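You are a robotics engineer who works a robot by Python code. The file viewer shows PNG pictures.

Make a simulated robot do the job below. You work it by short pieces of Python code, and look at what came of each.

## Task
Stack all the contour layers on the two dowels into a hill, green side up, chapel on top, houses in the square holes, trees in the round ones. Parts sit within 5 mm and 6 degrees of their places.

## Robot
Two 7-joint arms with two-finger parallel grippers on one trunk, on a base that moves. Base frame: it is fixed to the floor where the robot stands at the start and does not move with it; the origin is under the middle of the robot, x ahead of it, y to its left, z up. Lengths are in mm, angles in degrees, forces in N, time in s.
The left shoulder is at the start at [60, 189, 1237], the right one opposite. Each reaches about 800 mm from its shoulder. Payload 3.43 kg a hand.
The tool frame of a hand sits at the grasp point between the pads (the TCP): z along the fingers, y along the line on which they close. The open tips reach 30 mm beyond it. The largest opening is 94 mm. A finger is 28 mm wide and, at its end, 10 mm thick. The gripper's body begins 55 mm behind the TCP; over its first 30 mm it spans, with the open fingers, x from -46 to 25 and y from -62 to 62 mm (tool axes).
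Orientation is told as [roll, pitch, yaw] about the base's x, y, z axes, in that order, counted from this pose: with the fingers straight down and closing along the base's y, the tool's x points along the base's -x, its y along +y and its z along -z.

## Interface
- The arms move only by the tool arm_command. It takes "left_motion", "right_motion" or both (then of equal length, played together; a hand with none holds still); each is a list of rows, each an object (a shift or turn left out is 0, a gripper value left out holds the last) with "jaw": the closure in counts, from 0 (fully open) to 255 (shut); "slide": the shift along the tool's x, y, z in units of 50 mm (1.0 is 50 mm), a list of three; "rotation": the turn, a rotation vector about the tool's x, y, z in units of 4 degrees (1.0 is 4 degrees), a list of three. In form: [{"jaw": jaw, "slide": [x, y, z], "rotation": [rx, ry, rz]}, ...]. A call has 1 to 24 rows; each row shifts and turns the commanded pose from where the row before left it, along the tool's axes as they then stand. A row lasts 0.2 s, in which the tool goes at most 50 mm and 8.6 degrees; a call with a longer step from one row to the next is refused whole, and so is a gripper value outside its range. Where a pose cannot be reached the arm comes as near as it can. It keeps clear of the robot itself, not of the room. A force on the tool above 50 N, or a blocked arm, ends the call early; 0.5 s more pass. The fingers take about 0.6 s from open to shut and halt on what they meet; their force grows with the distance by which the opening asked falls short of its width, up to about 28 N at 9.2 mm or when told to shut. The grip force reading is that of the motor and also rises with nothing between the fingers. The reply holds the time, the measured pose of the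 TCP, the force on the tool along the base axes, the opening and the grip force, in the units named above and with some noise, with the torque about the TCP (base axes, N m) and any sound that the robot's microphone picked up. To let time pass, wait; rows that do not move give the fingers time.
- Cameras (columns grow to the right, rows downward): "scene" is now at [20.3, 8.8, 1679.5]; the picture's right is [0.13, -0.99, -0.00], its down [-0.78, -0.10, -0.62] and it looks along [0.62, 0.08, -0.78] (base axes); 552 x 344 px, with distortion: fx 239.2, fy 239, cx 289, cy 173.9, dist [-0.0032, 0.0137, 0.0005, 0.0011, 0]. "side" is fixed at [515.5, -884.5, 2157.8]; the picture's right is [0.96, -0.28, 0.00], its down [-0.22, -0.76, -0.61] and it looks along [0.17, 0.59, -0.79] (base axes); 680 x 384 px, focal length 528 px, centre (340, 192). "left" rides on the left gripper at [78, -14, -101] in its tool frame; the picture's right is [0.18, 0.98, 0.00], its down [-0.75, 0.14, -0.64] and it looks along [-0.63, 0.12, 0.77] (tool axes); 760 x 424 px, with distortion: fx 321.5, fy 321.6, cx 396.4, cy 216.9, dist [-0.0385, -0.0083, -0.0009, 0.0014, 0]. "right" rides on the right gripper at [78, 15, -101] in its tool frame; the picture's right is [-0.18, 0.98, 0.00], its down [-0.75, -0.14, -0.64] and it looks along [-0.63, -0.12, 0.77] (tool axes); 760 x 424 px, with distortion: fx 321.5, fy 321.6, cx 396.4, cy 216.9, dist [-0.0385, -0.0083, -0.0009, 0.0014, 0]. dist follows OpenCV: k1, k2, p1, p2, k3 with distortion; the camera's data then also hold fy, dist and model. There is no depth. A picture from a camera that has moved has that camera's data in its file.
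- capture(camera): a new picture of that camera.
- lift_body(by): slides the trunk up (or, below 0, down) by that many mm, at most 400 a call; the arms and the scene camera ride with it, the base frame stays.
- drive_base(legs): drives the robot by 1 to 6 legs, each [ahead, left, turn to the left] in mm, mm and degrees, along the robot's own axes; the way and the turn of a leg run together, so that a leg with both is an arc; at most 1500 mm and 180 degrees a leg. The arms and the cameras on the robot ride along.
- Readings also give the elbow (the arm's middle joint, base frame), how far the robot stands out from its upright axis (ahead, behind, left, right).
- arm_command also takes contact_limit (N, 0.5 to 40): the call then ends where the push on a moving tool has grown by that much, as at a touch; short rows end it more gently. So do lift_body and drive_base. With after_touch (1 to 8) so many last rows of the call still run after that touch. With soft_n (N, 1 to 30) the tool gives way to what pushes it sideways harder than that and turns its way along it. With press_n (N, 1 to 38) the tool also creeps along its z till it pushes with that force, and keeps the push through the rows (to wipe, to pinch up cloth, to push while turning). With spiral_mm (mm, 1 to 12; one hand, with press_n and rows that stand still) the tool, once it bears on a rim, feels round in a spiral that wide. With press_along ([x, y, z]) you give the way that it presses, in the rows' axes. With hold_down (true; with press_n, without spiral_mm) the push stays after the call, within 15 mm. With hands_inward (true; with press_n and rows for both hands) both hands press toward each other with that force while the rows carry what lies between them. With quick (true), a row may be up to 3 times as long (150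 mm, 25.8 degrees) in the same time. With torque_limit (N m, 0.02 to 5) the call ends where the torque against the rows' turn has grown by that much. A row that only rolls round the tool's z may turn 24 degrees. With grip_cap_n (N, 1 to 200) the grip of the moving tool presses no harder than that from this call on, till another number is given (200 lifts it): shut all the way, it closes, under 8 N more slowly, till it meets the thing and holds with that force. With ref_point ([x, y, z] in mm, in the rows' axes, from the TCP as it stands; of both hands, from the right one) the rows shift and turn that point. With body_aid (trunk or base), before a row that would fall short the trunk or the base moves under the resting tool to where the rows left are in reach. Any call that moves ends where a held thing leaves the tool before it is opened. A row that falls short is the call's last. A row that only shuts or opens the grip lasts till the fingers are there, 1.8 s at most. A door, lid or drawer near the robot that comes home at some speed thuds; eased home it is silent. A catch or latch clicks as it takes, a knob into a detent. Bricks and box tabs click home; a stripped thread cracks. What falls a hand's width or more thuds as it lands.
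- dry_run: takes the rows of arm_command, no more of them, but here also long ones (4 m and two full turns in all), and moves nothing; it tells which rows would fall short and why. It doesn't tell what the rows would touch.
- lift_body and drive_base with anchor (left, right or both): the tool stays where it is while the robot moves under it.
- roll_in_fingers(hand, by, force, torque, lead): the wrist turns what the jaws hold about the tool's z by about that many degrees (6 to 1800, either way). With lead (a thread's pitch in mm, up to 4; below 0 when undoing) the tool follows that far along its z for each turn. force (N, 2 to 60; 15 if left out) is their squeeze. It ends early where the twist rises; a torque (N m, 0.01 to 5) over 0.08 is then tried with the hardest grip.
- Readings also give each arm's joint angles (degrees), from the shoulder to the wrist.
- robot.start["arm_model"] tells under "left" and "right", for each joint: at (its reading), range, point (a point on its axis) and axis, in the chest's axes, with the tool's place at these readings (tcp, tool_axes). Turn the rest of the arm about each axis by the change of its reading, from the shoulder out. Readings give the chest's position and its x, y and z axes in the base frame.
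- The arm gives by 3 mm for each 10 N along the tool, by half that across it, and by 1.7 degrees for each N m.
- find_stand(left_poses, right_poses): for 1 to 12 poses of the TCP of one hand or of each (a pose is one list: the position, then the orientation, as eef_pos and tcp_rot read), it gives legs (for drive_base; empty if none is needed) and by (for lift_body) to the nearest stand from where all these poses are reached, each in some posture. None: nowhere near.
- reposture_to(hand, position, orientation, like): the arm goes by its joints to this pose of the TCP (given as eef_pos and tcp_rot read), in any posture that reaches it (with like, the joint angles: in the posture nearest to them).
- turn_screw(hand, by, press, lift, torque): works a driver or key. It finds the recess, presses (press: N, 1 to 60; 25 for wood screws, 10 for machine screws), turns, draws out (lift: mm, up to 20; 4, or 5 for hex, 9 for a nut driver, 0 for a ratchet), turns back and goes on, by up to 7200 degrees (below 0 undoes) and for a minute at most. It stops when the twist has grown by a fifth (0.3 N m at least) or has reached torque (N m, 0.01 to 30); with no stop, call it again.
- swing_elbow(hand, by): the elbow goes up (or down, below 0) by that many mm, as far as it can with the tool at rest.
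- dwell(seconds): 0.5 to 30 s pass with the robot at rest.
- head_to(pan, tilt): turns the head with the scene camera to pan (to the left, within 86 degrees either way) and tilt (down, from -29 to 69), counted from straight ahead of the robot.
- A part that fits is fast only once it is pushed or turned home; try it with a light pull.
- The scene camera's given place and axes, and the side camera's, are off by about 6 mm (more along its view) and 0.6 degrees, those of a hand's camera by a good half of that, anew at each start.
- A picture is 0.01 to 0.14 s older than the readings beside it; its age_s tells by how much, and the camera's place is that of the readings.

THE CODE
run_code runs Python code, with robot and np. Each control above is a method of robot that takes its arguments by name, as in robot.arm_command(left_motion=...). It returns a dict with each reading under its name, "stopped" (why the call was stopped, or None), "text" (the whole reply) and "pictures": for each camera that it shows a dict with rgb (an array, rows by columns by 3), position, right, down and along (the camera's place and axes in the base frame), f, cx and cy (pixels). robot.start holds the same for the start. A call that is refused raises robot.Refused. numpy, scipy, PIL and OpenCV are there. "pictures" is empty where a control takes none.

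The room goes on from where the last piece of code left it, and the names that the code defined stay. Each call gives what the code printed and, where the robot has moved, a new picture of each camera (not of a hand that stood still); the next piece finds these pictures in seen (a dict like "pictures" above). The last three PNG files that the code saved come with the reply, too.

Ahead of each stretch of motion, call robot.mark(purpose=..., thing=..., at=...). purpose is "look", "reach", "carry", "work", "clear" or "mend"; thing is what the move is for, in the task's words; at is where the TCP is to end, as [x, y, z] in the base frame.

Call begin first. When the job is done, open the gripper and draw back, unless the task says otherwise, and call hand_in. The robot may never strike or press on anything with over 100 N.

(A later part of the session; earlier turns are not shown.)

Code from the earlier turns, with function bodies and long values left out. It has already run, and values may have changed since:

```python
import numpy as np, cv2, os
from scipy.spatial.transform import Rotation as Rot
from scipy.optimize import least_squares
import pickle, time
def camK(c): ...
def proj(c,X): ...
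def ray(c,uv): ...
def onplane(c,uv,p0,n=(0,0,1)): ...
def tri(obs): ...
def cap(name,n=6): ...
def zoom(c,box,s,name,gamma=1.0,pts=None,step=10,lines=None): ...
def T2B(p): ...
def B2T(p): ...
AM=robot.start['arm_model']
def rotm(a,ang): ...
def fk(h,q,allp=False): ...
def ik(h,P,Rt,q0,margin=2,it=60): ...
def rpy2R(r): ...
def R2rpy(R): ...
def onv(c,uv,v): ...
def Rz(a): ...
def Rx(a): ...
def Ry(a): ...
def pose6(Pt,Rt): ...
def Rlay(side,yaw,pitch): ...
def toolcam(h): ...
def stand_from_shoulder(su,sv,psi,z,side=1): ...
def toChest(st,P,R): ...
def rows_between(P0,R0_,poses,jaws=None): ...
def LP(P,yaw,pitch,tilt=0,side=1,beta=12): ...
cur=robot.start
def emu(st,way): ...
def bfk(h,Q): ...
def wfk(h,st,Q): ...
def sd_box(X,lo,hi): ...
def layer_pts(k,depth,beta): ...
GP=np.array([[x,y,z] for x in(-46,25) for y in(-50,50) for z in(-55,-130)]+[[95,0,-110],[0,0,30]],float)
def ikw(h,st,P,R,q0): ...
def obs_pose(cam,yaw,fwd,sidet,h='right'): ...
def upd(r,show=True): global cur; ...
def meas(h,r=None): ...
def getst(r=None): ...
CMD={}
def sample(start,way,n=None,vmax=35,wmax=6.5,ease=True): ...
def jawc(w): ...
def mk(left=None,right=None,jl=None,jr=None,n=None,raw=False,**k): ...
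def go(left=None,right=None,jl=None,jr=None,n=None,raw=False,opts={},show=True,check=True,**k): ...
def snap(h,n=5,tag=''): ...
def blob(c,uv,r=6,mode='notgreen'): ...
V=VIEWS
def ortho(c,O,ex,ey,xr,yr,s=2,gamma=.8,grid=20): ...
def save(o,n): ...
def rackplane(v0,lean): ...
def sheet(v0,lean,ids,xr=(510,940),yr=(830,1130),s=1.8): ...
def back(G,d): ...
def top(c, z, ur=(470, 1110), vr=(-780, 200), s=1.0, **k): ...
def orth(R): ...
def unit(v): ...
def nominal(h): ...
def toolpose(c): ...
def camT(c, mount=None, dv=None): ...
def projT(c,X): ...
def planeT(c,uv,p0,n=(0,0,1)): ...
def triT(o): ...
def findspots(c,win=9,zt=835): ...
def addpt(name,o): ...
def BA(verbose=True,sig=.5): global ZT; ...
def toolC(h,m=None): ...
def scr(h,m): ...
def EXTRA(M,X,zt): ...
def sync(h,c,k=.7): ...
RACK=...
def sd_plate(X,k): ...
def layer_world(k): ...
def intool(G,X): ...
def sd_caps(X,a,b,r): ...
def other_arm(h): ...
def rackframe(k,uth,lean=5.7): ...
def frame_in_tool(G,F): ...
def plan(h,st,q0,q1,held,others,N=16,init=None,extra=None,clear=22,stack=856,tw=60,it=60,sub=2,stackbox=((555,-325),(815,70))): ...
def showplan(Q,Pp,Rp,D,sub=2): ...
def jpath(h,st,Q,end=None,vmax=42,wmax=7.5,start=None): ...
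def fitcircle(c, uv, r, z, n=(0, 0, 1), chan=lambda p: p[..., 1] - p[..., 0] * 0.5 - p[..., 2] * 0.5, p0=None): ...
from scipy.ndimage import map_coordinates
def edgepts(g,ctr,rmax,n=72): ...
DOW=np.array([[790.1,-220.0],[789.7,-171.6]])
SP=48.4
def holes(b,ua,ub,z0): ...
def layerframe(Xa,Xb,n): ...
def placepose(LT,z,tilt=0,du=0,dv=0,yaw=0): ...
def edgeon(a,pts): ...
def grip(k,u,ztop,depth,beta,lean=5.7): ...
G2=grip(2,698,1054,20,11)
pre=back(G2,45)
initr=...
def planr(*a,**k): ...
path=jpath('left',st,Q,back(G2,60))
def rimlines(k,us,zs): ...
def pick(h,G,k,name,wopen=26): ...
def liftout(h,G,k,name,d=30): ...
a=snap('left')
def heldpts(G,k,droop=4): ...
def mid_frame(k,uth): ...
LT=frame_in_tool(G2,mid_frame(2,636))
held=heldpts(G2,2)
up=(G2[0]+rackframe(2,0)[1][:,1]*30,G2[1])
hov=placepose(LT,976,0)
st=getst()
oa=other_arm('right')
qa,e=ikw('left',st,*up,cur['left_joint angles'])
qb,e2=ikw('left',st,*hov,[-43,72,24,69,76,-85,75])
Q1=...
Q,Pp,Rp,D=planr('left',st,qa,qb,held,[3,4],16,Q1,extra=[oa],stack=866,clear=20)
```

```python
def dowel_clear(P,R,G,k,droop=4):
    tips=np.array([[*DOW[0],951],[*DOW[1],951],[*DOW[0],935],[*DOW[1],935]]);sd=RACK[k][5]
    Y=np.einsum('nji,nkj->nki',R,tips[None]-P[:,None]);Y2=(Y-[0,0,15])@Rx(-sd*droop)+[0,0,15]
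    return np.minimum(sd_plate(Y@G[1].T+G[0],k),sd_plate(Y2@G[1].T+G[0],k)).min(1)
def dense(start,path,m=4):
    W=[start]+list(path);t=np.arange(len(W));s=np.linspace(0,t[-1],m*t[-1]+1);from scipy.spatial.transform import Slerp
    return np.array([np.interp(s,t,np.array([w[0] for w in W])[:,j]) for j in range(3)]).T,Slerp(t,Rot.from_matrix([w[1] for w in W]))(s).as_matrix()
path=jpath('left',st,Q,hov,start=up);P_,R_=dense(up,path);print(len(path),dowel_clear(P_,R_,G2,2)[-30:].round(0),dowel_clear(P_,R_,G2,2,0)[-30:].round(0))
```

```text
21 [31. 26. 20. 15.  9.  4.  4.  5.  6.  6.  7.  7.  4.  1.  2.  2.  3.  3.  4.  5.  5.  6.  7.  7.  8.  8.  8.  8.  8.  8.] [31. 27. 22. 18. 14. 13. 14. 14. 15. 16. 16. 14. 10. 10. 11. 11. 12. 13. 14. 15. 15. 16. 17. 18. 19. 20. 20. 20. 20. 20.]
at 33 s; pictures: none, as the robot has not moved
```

```python
import inspect
def plan(h,st,q0,q1,held,others,N=16,init=None,extra=None,clear=22,stack=856,tw=60,it=40,sub=3,stackbox=((555,-325),(815,70)),Gk=None):
    rg=np.array(AM[h]['range']);pts=GP if held is None else np.r_[GP,held]
    s=np.linspace(0,1,N+1)[:,None]
    if init is None: Q=np.array(q0)*(1-s)+np.array(q1)*s
    else:
        init=np.array(init,float);Q=np.array([np.interp(s[:,0],np.linspace(0,1,len(init)),init[:,j]) for j in range(7)]).T;Q=Q+(q0-Q[0])*(1-s)+(q1-Q[-1])*s
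    M=sub*N+1;ti=np.arange(M)/sub;i0=np.minimum(ti.astype(int),N-1);fr=(ti-i0)[:,None]
    ramp=np.minimum(1,np.minimum(np.arange(M),np.arange(M)[::-1])/(1.5*sub)+.3)[None,:,None]
    def parts(Q):
        Qd=Q[i0]*(1-fr)+Q[i0+1]*fr
        P,R,J=wfk(h,st,Qd);X=pts@R.transpose(0,2,1)+P[:,None]
        D=[sd_plate(X,k) for k in others]
        D+=[sd_box(X,(490,-760,800),(1090,440,864))+6,sd_box(X[:,:len(GP)],(783,-227,840),(797,-167,952)).min(1)[:,None]+5+0*X[...,0],sd_box(X,(*stackbox[0],840),(*stackbox[1],stack)),np.minimum(570-X[...,1],1140-X[...,0])]
        Xc=(X-st[0])@st[1];D+=[sd_box(Xc,(-200,-265,-900),(170,265,-95))-10,sd_box(Xc,(-20,-265,-100),(140,265,200))-10]
        if extra: D+=[f(X) for f in extra]
        D=np.array(D);Dm=D.min(2)
        if Gk is not None: Dm=np.r_[Dm,[dowel_clear(P,R,*Gk)+6]]
        return Qd,P,R,J,D,Dm
    def res(x):
        Qq=np.r_[[q0],x.reshape(-1,7),[q1]];Qd,P,R,J,D,Dm=parts(Qq)
        Pk=P[::sub];Zk=R[::sub].reshape(N+1,9);dP=np.diff(Pk,1,axis=0);dZ=np.diff(Zk,1,axis=0)
        r=[np.diff(Qq,2,axis=0).ravel()*.8,np.diff(Qq,1,axis=0).ravel()*.3,np.diff(Pk,2,axis=0).ravel()*.4,dP.ravel()*.12,np.diff(Zk,2,axis=0).ravel()*40,dZ.ravel()*22,
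           np.maximum(np.linalg.norm(dP,axis=1)-58,0),np.maximum(np.linalg.norm(dZ,axis=1)-.27,0)*200,
           np.maximum(clear*ramp[...,0]-Dm,0).ravel()*2,np.maximum(clear*ramp-D,0).sum((0,2))*.1,
           Qd[:,4]*np.exp(-(Qd[:,5]/22)**4)*1.0,
           np.maximum(rg[:,0]+[8,18,8,8,8,8,8]-Qq,0).ravel()*2,np.maximum(Qq-rg[:,1]+8,0).ravel()*2]
        if held is not None:
            g=-R[:,2,:];cm=held.mean(0);cm/=np.linalg.norm(cm)
            r.append(np.maximum(np.abs(g[:,0]*cm[2]-g[:,2]*cm[0])-.2,0)*tw)
        return np.concatenate(r)
    sol=least_squares(res,Q[1:-1].ravel(),max_nfev=it,x_scale=3)
    Q=np.r_[[q0],sol.x.reshape(-1,7),[q1]];Qd,P,R,J,D,Dm=parts(Q)
    plan.cost=sol.cost;plan.which=Dm.argmin(0)
    return Q,P[::sub],R[::sub],Dm.min(0)
def showplan(Q,Pp,Rp,D,sub=3):
    for i in range(0,len(Q),2): print(Q[i].round(0),Pp[i].round(0),(Rp[i][:,2]*100).round(0),(Rp[i][:,1]*100).round(0),round(D[max(0,sub*i-3):sub*i+3].min()),plan.which[sub*i])
    print('cost',round(plan.cost))
hov=placepose(LT,977,0);qb,e2=ikw('left',st,*hov,[-43,72,24,69,76,-85,75])
Q,Pp,Rp,D=planr('left',st,qa,qb,held,[3,4],16,Q,extra=[oa],stack=866,clear=20,Gk=(G2,2));QC=Q.copy()
path=jpath('left',st,Q,hov,start=up);P_,R_=dense(up,path);dc=dowel_clear(P_,R_,G2,2).min();print(len(path),dc)
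d=robot.dry_run(left_motion=rows_between(*CMD['left'],[up]+path))['text'];print(d)
if dc>7 and D.min()>14 and 'every' in d:
    r=liftout('left',G2,2,'second contour layer');robot.mark(purpose='carry',thing='second contour layer',at=list(T2B(hov[0])))
    r=go(path,raw=True)
    a=snap('left');b=snap('right',8);print(a['id'],b['id'],findspots(b));BA(False)
    zoom(b,(280,120,440,220),9,'a.png',1);zoom(a,(280,0,500,290),3.5,'b.png',.6,step=20)
```

```text
[ 41.  38.  22.  64.  12.  49. -28.] [ 696.  345. 1094.] [ 19. -10. -98.] [  0. 100. -10.] 17 2
[38. 23. 17. 78. 11. 47. -5.] [ 679.  311. 1191.] [ 29.  -6. -96.] [-32.  94. -15.] 23 1
[33. 14. 12. 87.  9. 46. 20.] [ 664.  270. 1259.] [ 38.  -2. -92.] [-56.  79. -25.] 19 0
[25.  9. 11. 97.  5. 33. 44.] [ 666.  216. 1261.] [ 49.  -1. -87.] [-69.  60. -40.] 20 0
[ 17.  10.  16. 107.   0.   7.  64.] [ 678.  159. 1206.] [ 65.  -4. -76.] [-66.  47. -58.] 20 0
[  9.  19.  24. 111.   7. -28.  71.] [ 686.   97. 1132.] [ 80. -10. -59.] [-54.  33. -78.] 37 0
[ -8.  35.  30. 106.  28. -58.  74.] [ 675.   20. 1067.] [ 92.  -4. -39.] [-38.  20. -90.] 19 8
[-28.  54.  29.  89.  53. -75.  77.] [ 643.  -71. 1020.] [ 98.   7. -17.] [-18.   9. -98.] 20 9
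[-43.  77.  21.  63.  75. -85.  71.] [ 591. -161.  977.] [98. 20. -0.] [   0.   -0. -100.] 15 9
cost 949
12 s
21 8.786150550045761
every row is in reach
t 33.9 stopped: None
  left [ 696.9  344.5 1094.2] [ -5.6 -10.8   1.2] F [ 0.1  0.2 -1.5] T [0.02, 0.02, 0.0] w 9.9 27.7 q [41.8, 37.5, 22.0, 64.1, 12.3, 48.7, -28.6]
  right [ 765.1 -210.  1063.3] [  15.2   35.4 -155.1] F [0.  0.3 0.1] T [-0.0, -0.01, 0.01] w 94.2 0.2 q [-16.3, 76.9, -12.1, 50.8, 5.1, 26.2, 152.3]
  > left joints allow a turn about the tool's z of: [140.0, -200.0]
  chest [62.6, 50.7, 1239.3]
   left rows 4 meas-cmd [ 0.8 -0.3  0.6] [0.2, 0.15, 0.13]
t 39.3 stopped: None
  left [ 591.8 -162.9  976.3] [-89.9  -0.1 101.3] F [-0.3  0.2 -1. ] T [-0.02, 0.2, -0.02] w 9.9 28.3 q [-42.8, 64.6, 57.3, 27.0, 76.4, -82.0, 59.9]
  right [ 764.3 -212.9 1063.1] [  15.1   35.4 -155.1] F [ 1.4  0.  -0.2] T [0.0, 0.06, 0.02] w 94.2 0.0 q [-16.4, 76.8, -12.2, 50.8, 5.0, 26.5, 152.5]
  > left joints allow a turn about the tool's z of: [240.0, -120.0]
  chest [63.1, 48.0, 1238.3]
   left rows 21 meas-cmd [ 0.3 -1.8 -0.8] [0.08, 0.12, -0.03]
29 30 11
at 39 s; pictures: scene, left, side, a.png, b.png
```

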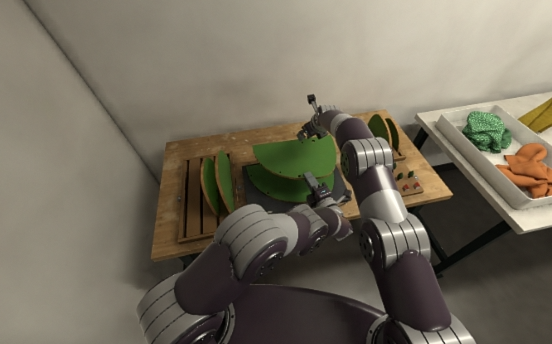

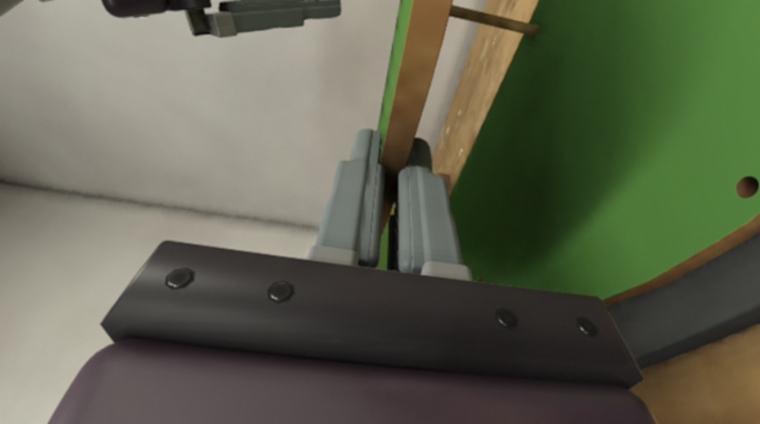

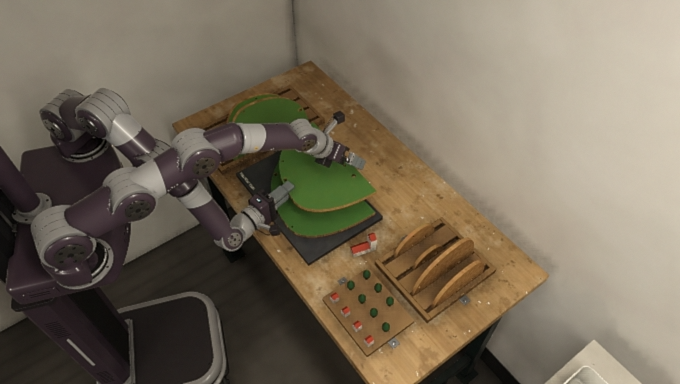

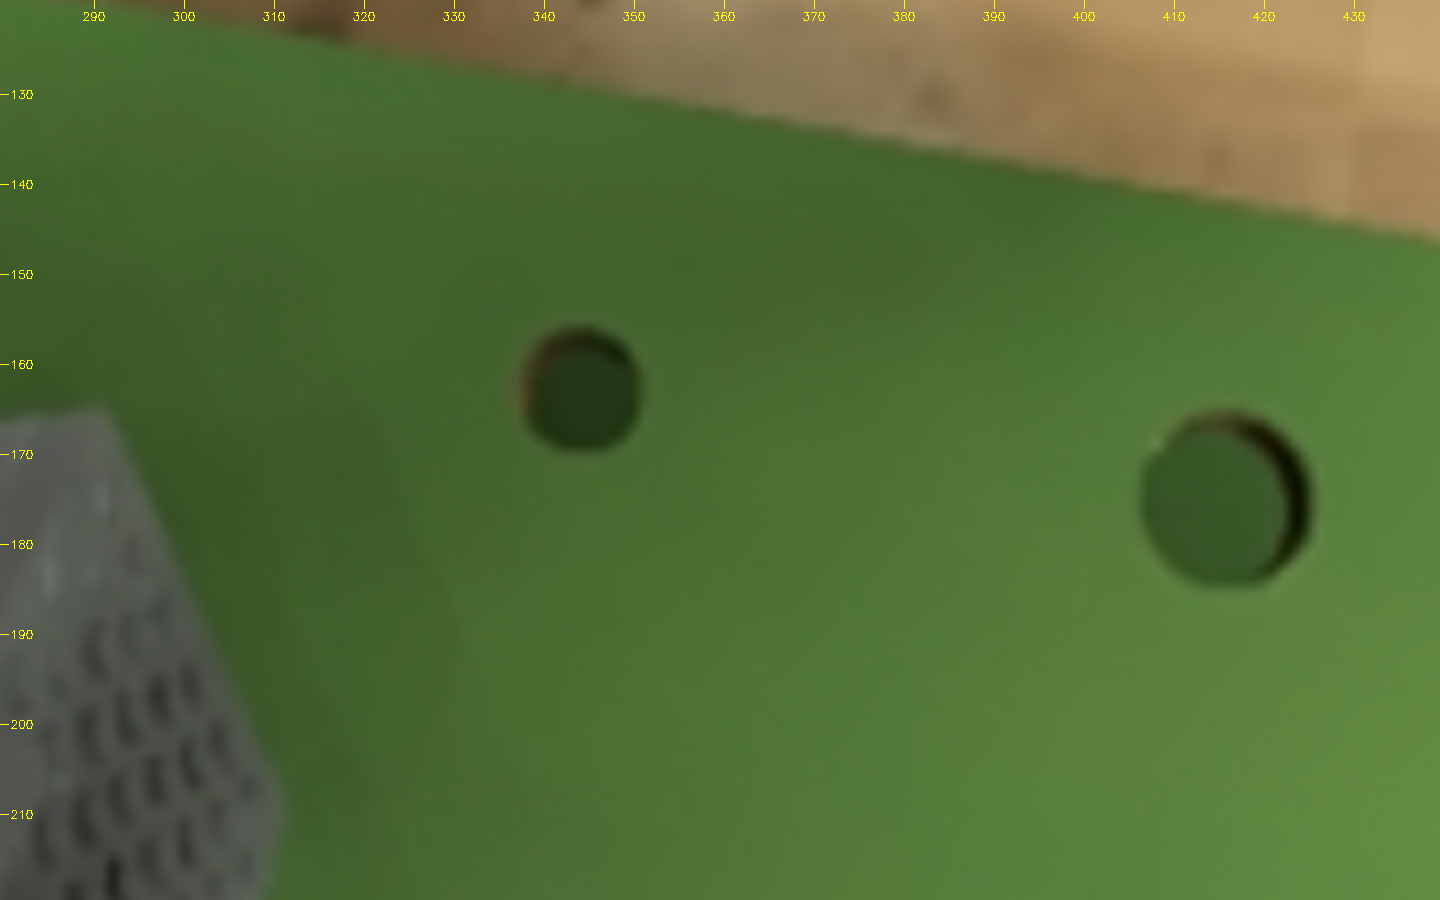

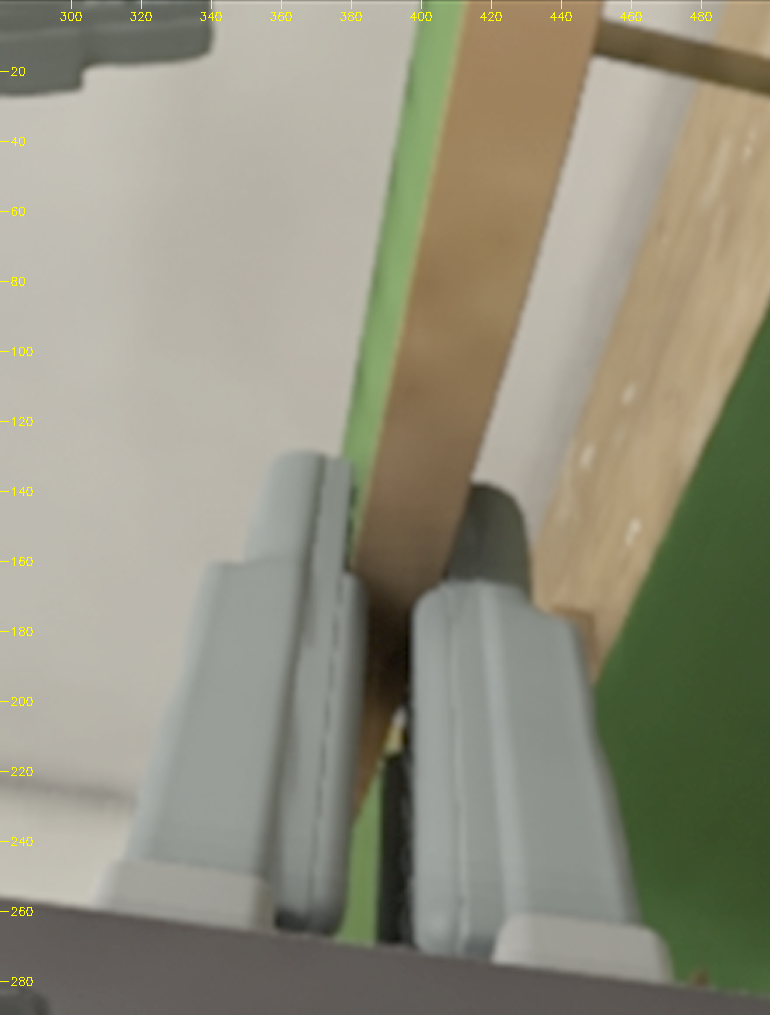

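```python
from scipy.ndimage import gaussian_filter1d
def fitcircle(c,uv,r,z,n=(0,0,1),win=2.0):
    X=planeT(c,uv,z,n)[0];n=unit(n);ex=unit(np.cross([0,1,0],n));ey=np.cross(n,ex)
    im=c['rgb'].astype(float);g=im[...,1]-.55*im[...,0];cc=camT(c)
    for it in range(4):
        an=np.linspace(0,2*np.pi,60,endpoint=False);rr=np.linspace(max(r-win,.5),r+win,81);d=np.cos(an)[:,None]*ex+np.sin(an)[:,None]*ey
        q=proj(cc,T2B((X+d[:,None]*rr[None,:,None]).reshape(-1,3)));pr=map_coordinates(g,[q[:,1],q[:,0]],order=3,mode='nearest').reshape(60,81)
        gr=gaussian_filter1d(pr,3,axis=1,order=1,mode='nearest');w=np.maximum(gr-.5*gr.max(1,keepdims=True),0)+1e-12;k=(w*rr).sum(1)/w.sum(1)
        A=np.c_[np.ones(60),np.cos(an),np.sin(an)];s=least_squares(lambda x:A@x-k,[r,0,0],loss='soft_l1',f_scale=.1).x
        X=X+s[1]*ex+s[2]*ey;r=s[0]
    return X,2*r,float(np.std(A@s-k))
holes(V[18],(398,171.5),(326.6,162.3),972)
Xa,Xb=holes(V[30],(415.8,175.2),(344,162.8),980)
def plane_from(h,Xa,Xb):
    # plane through the pads and the holes; roll from the tool
    P,R=meas(h);sd=1 if h=='left' else -1;g=P+R[:,2]*20-sd*R[:,1]*5;m=(Xa+Xb)/2;t=unit(m-g);n=-sd*R[:,1];return unit(n-t*(t@n))
n=plane_from('left',Xa,Xb);print((n*100).round(1),np.degrees(np.arctan2(*(Xb-Xa)[[0,1]]*[-1,1])))
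a=V[29];p,v=ray(camT(a),[(399,2),(378.5,128)]);p=B2T(p);v=B2T(v);t=(Xa[0]+22-p[0])/v[:,0];print(p+v*t[:,None])
```

```text
holes [790.51, -219.77, 973.03] [790.01, -171.37, 973.03] dia 12.8 8.92 fit 0.11 0.08
holes [789.36, -231.77, 977.09] [790.89, -183.39, 977.09] dia 13.15 9.1 fit 0.12 0.07
[  2.2  -0.7 100. ] -1.813429510817858
[[ 811.4 -162.2  979.5]
 [ 811.4  -34.8  978.3]]
at 39 s; pictures: none, as the robot has not moved
```

```python
Xa[2]=Xb[2]=978;n=plane_from('left',Xa,Xb);n[1]=0
LT=frame_in_tool(CMD['left'],layerframe(Xa,Xb,n))
r=go([placepose(LT,963,1.5)],n=3)
b=snap('right',8);print(b['id'],findspots(b));BA(False)
Xa,Xb=holes(b,projT(b,[*DOW[0],968])[0],projT(b,[*DOW[1],968])[0],968)
zoom(b,(300,140,440,200),10,'a.png',.7)
```

```text
t 40.3 stopped: None
  left [ 591.3 -158.1  969.9] [-89.6   0.  103.3] F [ 0.   0.6 -1.2] T [-0.03, 0.23, -0.05] w 9.9 27.6 q [-43.0, 66.9, 55.7, 26.0, 78.5, -82.6, 59.4]
  right [ 764.1 -213.  1063.1] [  15.1   35.4 -155.1] F [ 0.8 -0.3 -0.6] T [-0.03, 0.04, 0.0] w 94.2 0.0 q [-16.4, 76.8, -12.2, 50.8, 5.0, 26.4, 152.5]
  > left joints allow a turn about the tool's z of: [240.0, -120.0]
  chest [63.1, 47.9, 1238.3]
   left rows 3 meas-cmd [ 1.5 -1.4  0.9] [-0.12, -0.15, -0.18]
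31 10
holes [789.43, -220.84, 968.36] [789.36, -172.44, 968.36] dia 12.89 9.07 fit 0.23 0.08
at 40 s; pictures: scene, left, side, a.png
```

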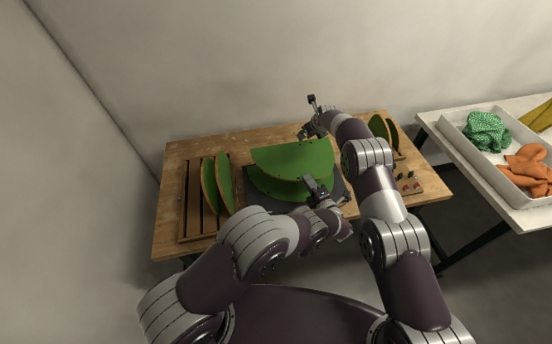

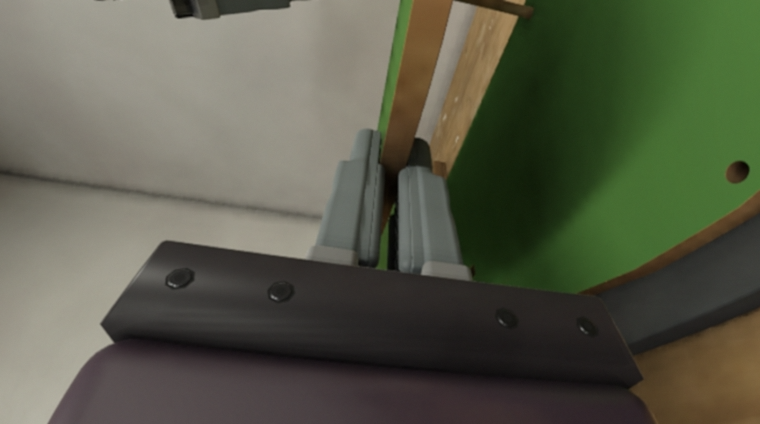

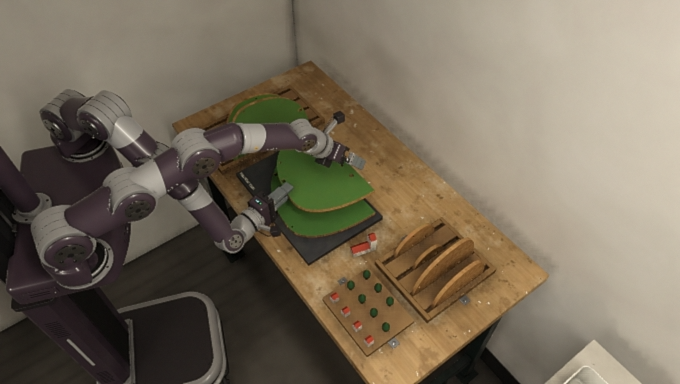

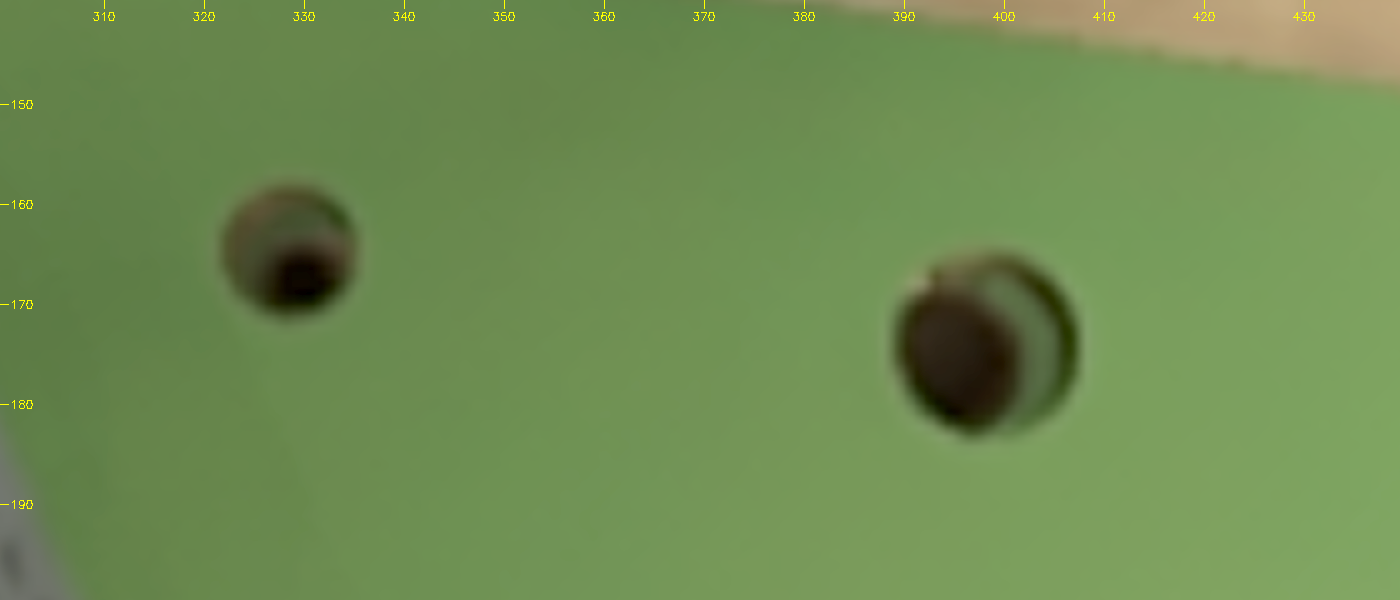

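```python
n=plane_from('left',Xa,Xb);n[1]=0;print((n*100).round(1))
LT=frame_in_tool(CMD['left'],layerframe(Xa,Xb,n))
low=placepose(LT,879.5,3.8);print(low[0])
r=go([placepose(LT,957,1.7),placepose(LT,945,2),placepose(LT,925,2.5),placepose(LT,903,3.2),placepose(LT,886,3.7),low],raw=True,opts=dict(contact_limit=5))
b=snap('right',4);zoom(b,(300,140,440,200),8,'a.png',.9)
```

```text
[ 3.5  0.  99.9]
[ 590.5 -156.8  891.5]
t 43.8 stopped: None
  left [ 590.3 -158.6  893. ] [-87.9  -0.5 103.7] F [-1.2  0.9 -0.6] T [-0.08, 0.05, -0.02] w 9.9 27.8 q [-42.9, 89.9, 40.2, 17.1, 79.8, -81.1, 57.3]
  right [ 763.8 -213.  1063.4] [  15.1   35.4 -155.1] F [ 0.1 -0.4 -0.6] T [0.03, 0.01, 0.01] w 94.2 0.0 q [-16.4, 76.8, -12.2, 50.7, 5.0, 26.5, 152.5]
  > left joints allow a turn about the tool's z of: [240.0, -120.0]
  chest [62.6, 47.4, 1237.8]
   left rows 6 meas-cmd [-0.2 -1.9  1.5] [-0.02, -0.2, -0.02]
at 44 s; pictures: scene, left, side, a.png
```

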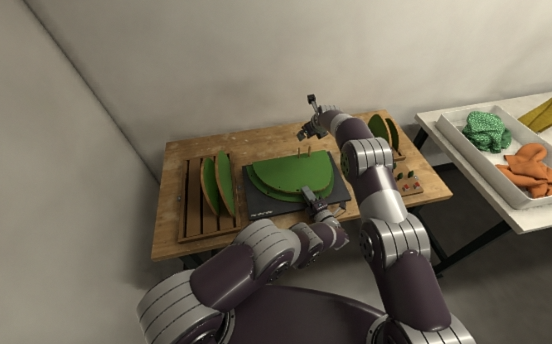

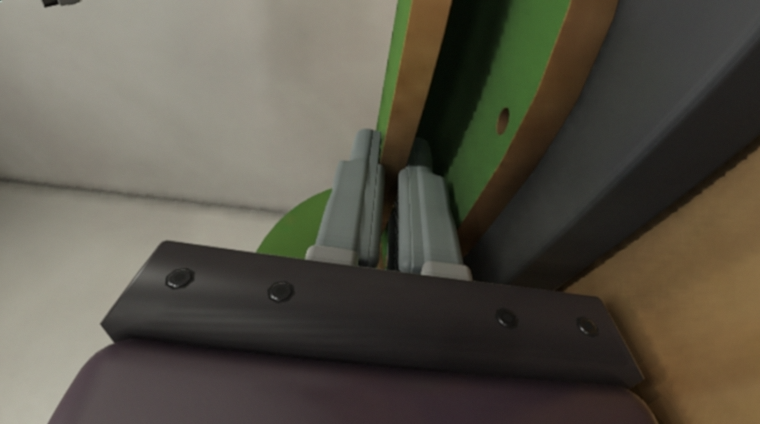

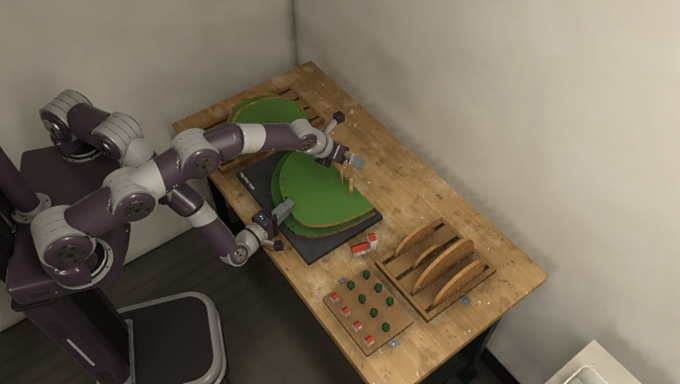

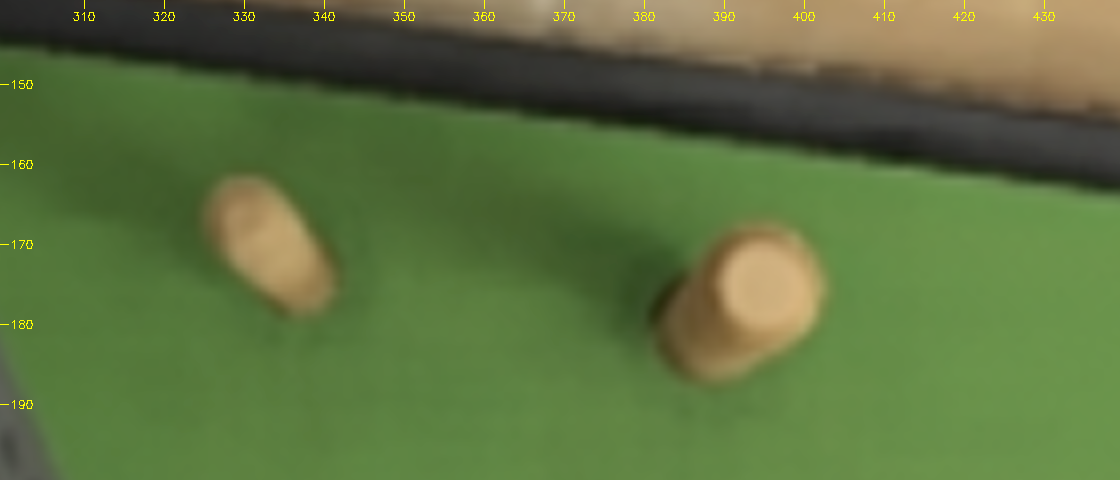

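```python
def release(h,low,name,w=21,d=32):
    out=back(low,d);robot.mark(purpose='clear',thing=name,at=list(T2B(out[0])))
    return go(raw=True,**{h:[low,back(low,3),back(low,d*.55),out],'j'+h[0]:[jawc(w),None,None,None]})
r=release('left',low,'second contour layer')
b=snap('right',6);s=snap('side');print(b['id'],s['id'])
findspots(b);findspots(s);BA(False)
save(np.vstack([top(camT(b),876,(530,860),(-360,120),2.5,grid=20),top(camT(s),876,(530,860),(-360,120),2.5,grid=20)]),'a.png')
save(np.hstack([np.vstack([ortho(camT(V[i]),*rackplane(v0,5.7),(560,890),(830,1060),2.2) for i in (0,5,27)]) for v0 in(133.5,194.5)]),'b.png')
```

```text
t 45.1 stopped: None
  left [ 561.9 -165.9  893. ] [-87.9  -0.5 103.6] F [-0.7  1.   0.2] T [0.02, -0.02, -0.04] w 21.0 0.0 q [-46.9, 87.9, 42.4, 18.2, 83.1, -83.4, 58.4]
  right [ 763.7 -213.  1063.5] [  15.1   35.4 -155.2] F [ 0.6 -0.  -0.6] T [-0.03, -0.02, 0.05] w 94.2 0.1 q [-16.3, 76.9, -12.2, 50.7, 5.0, 26.6, 152.5]
  > left joints allow a turn about the tool's z of: [240.0, -40.0]
  chest [62.7, 47.1, 1237.6]
   left rows 4 meas-cmd [ 2.4 -1.5  0.3] [-0.02, -0.2, -0.12]
33 34
at 45 s; pictures: scene, left, side, a.png, b.png
```

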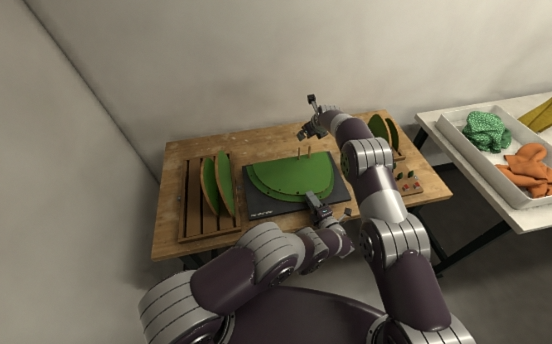

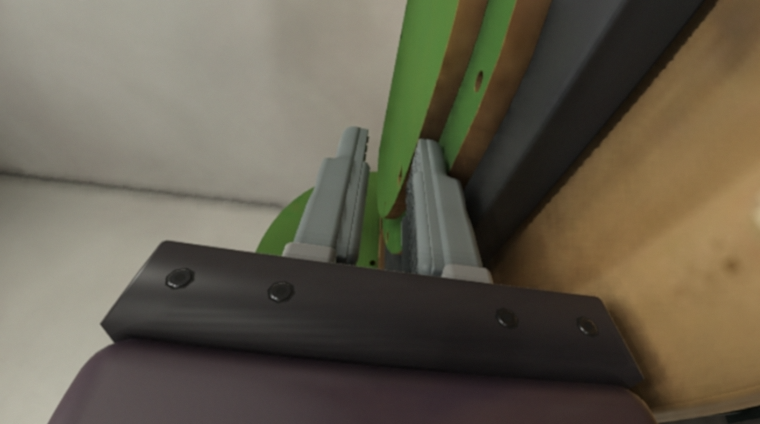

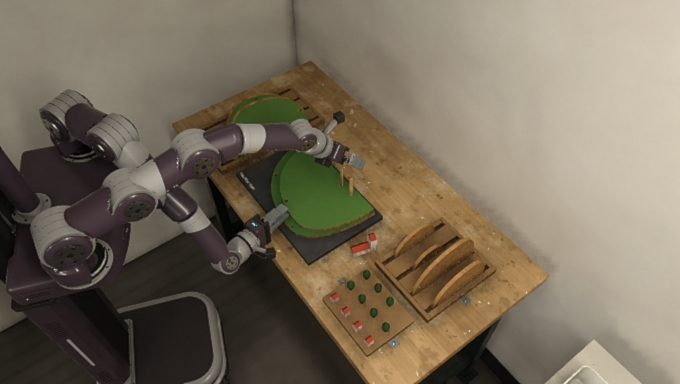

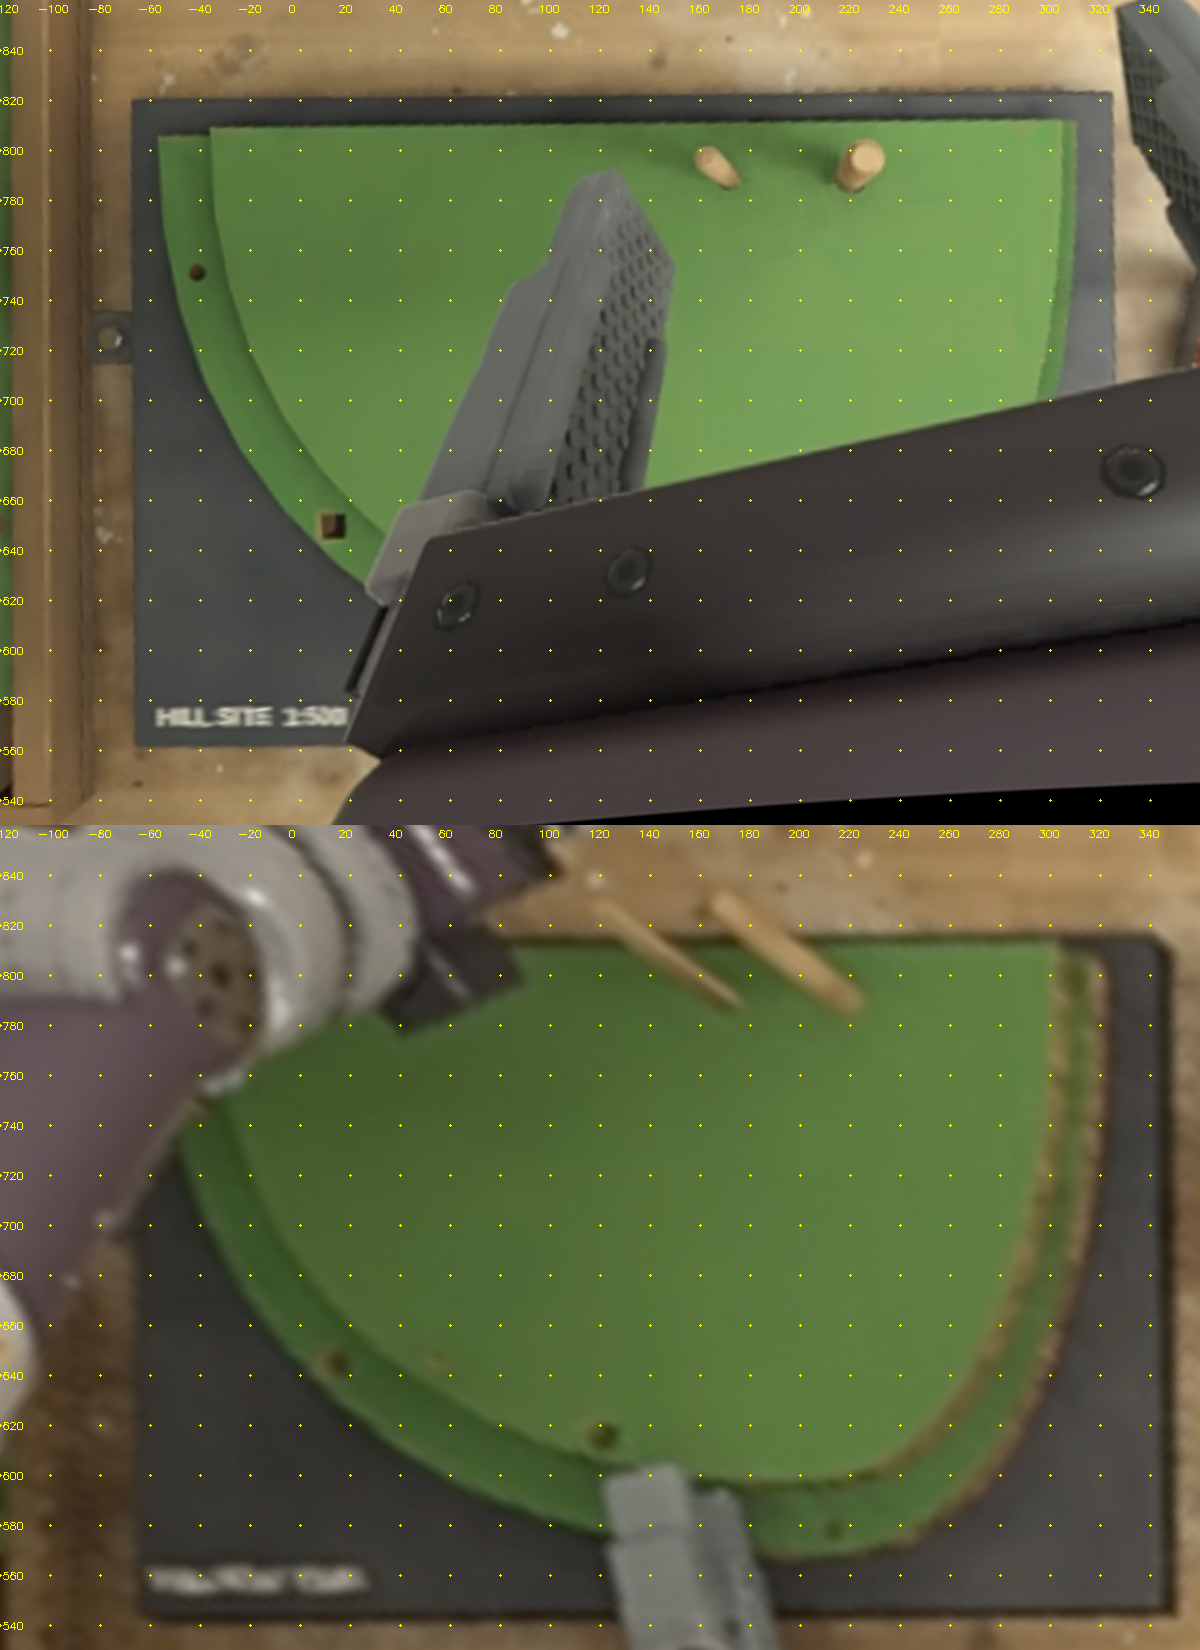

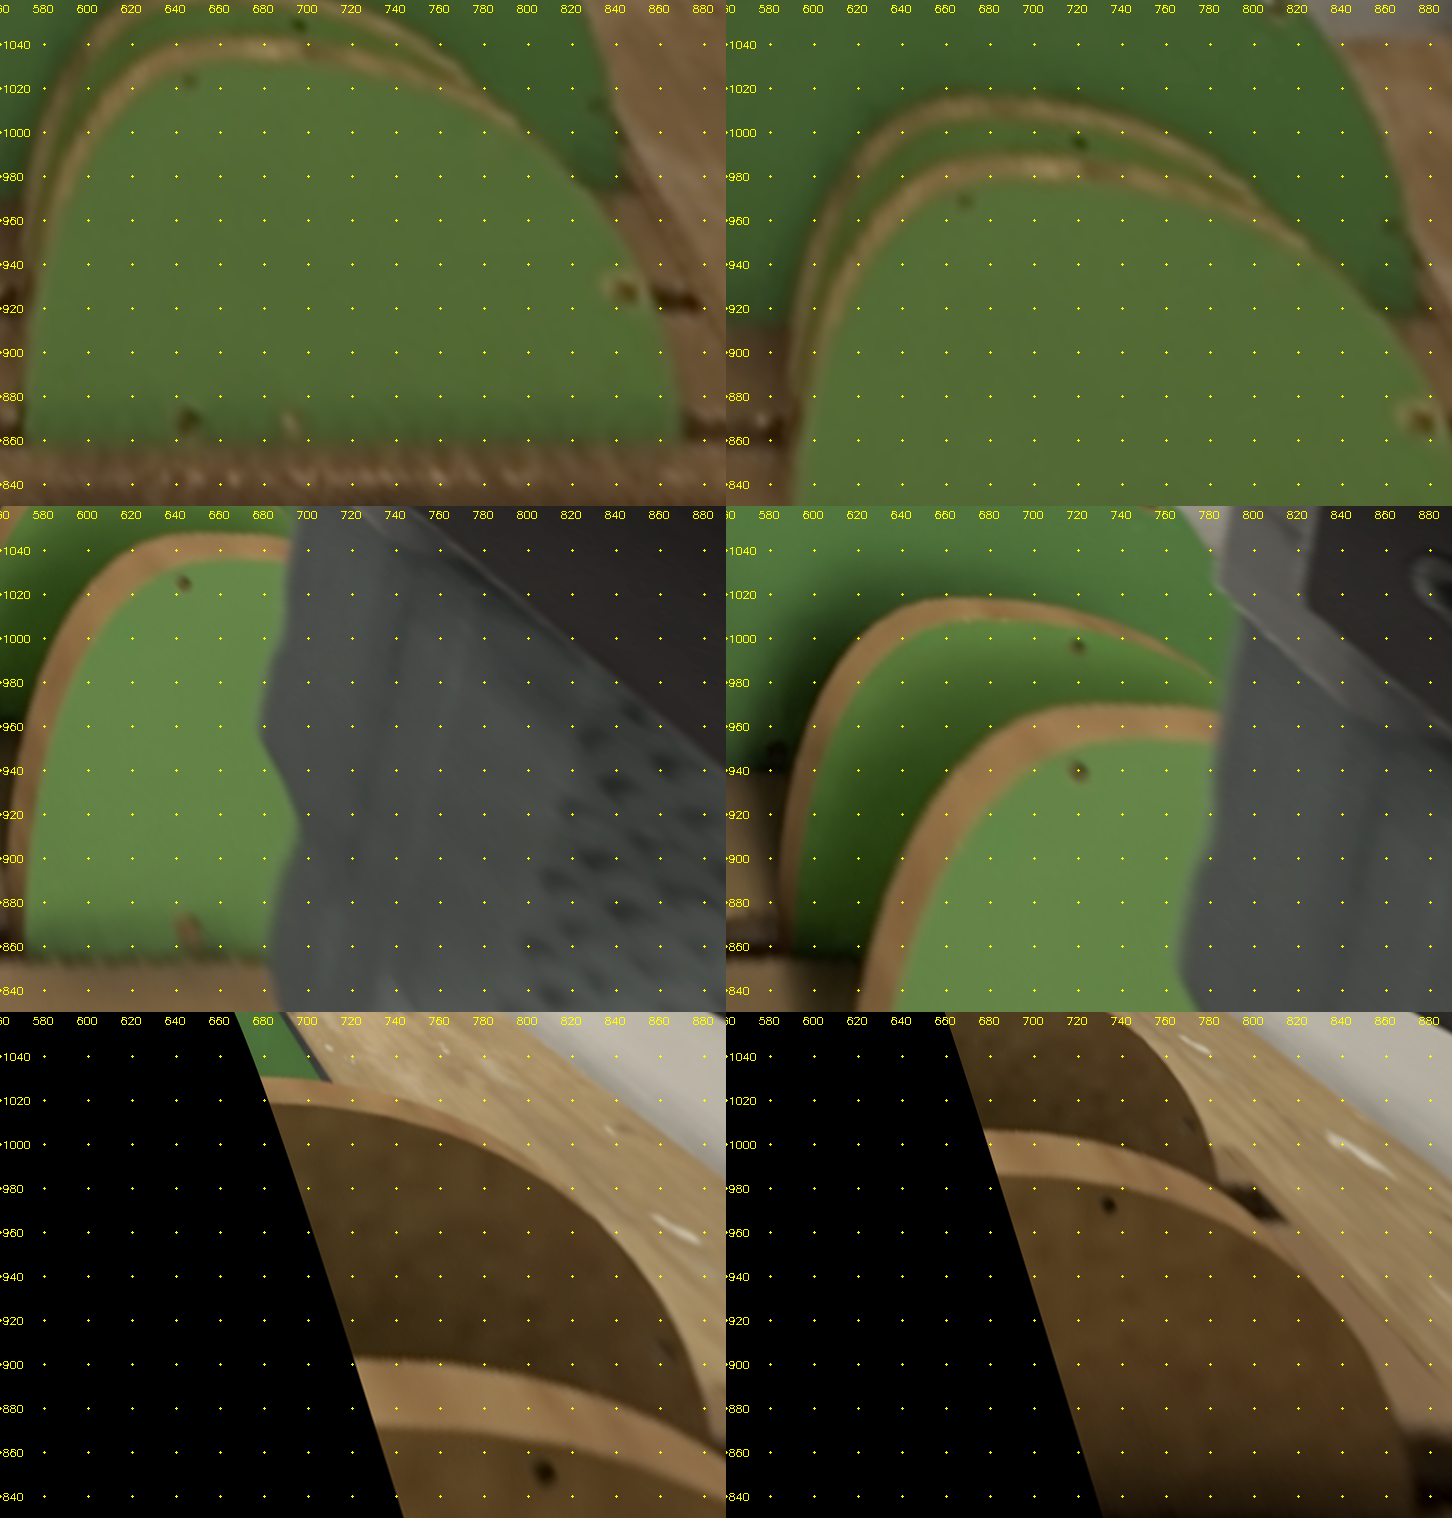

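```python
RACK[3]=(572,675,871,139.5,1032,1);RACK[4]=(591,685,852,200,1006,1)
G3=grip(3,704,1030,21.5,6);print(G3[0])
def approach(h,G,others,initr,stack,d=55,N=12,clear=28,jaw=36,name='',qg=None):
    st=getst();oa=other_arm('right' if h=='left' else 'left')
    qa,e=ikw(h,st,*CMD[h],cur[h+'_joint angles']);qb,e2=ikw(h,st,*back(G,d),initr[-1]);print(e,e2)
    Q,Pp,Rp,D=planr(h,st,qa,qb,None,others,N,initr,extra=[oa],stack=stack,clear=clear,stackbox=((590,-310),(815,60)))
    path=jpath(h,st,Q,back(G,d));print(len(path),robot.dry_run(**{h+'_motion':rows_between(*CMD[h],path+[G])})['text'])
    return path,Q
initr3=[[-47,80,42,30,83,-83,58],[-40,55,50,60,62,-78,65],[-28,35,50,82,40,-62,60],[-14,22,45,97,15,-38,50],[-2,18,38,100,1,-8,35],[9,24,26,92,3,22,15],[19,34,15,80,8,48,-4]]
path,Q=approach('left',G3,[3,4],initr3,876)
```

```text
[ 703.1  156.7 1038.4]
0.008185018731479164 0.002379918341691051
[-47.  88.  42.  18.  83. -83.  58.] [ 559. -164.  893.] [97. 24. -4.] [  -4.    0. -100.] -13 2
[-38.  48.  60.  50.  66. -69.  59.] [ 604. -148.  989.] [ 98.   3. -19.] [-19.  18. -97.] 46 4
[-24.  28.  61.  72.  40. -53.  54.] [ 641. -103. 1032.] [ 92. -17. -36.] [-25.  43. -86.] 62 8
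[ -9.  20.  53.  84.  15. -34.  48.] [ 667.  -44. 1051.] [ 79. -27. -55.] [-24.  69. -68.] 71 8
[  2.  20.  41.  87.   1. -10.  38.] [ 685.   22. 1063.] [ 62. -20. -76.] [-21.  89. -41.] 89 0
[10. 26. 28. 84.  2. 19. 19.] [ 695.   90. 1077.] [ 39.  -8. -92.] [-16.  98. -15.] 47 0
[20. 38. 14. 75.  8. 47. -5.] [ 697.  162. 1093.] [ 10. -10. -99.] [  0. 100. -10.] 29 0
cost 1890
2 s
19 every row is in reach
at 45 s; pictures: scene, side
```

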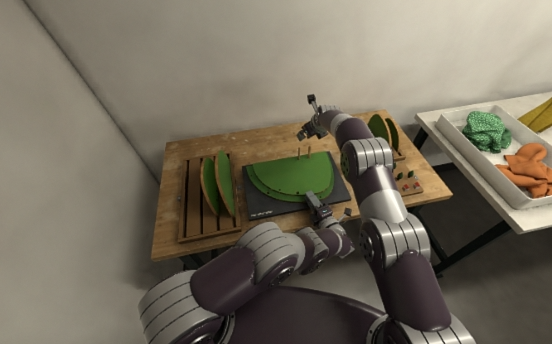

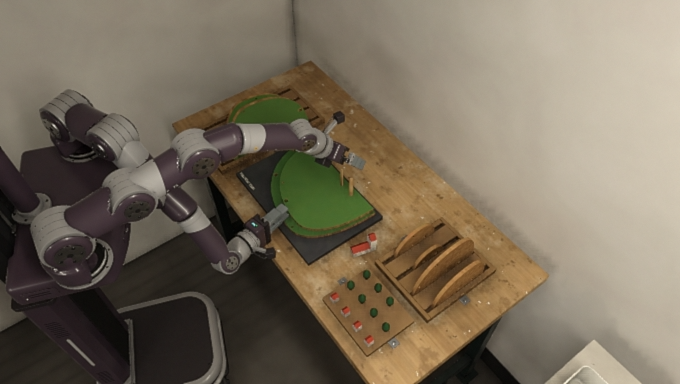

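```python
robot.mark(purpose='reach',thing='third contour layer',at=list(T2B(G3[0])))
r=go(path,jl=[None]*3+[jawc(36)]+[None]*(len(path)-4),raw=True)
a=snap('left');print(a['id'],findspots(a));BA(False);sync('left',a)
zoom(a,(250,0,530,280),4,'a.png',.7,step=20,lines=[projT(a,X) for X in rimlines(3,[640,660,680,700,720,740,760,800],[1029,1032,1032,1030,1027,1023,1016,996])])
```

```text
t 49.5 stopped: None
  left [ 698.2  163.5 1092.5] [-6.1 -6.1  0.7] F [-0.1  0.4  0. ] T [-0.02, -0.02, 0.03] w 35.9 0.1 q [20.4, 28.7, 35.4, 59.2, 7.7, 50.7, -4.5]
  right [ 765.1 -212.3 1063.3] [  15.2   35.4 -155.1] F [-1.3  0.  -0.4] T [0.02, 0.03, 0.03] w 94.2 0.1 q [-16.3, 76.9, -12.0, 50.8, 5.0, 26.2, 152.5]
  > left joints allow a turn about the tool's z of: [170.0, -170.0]
  chest [63.9, 48.5, 1239.9]
   left rows 19 meas-cmd [ 0.9  1.3 -0.3] [-0.37, -0.13, 0.06]
35 8
at 50 s; pictures: scene, left, side, a.png
```

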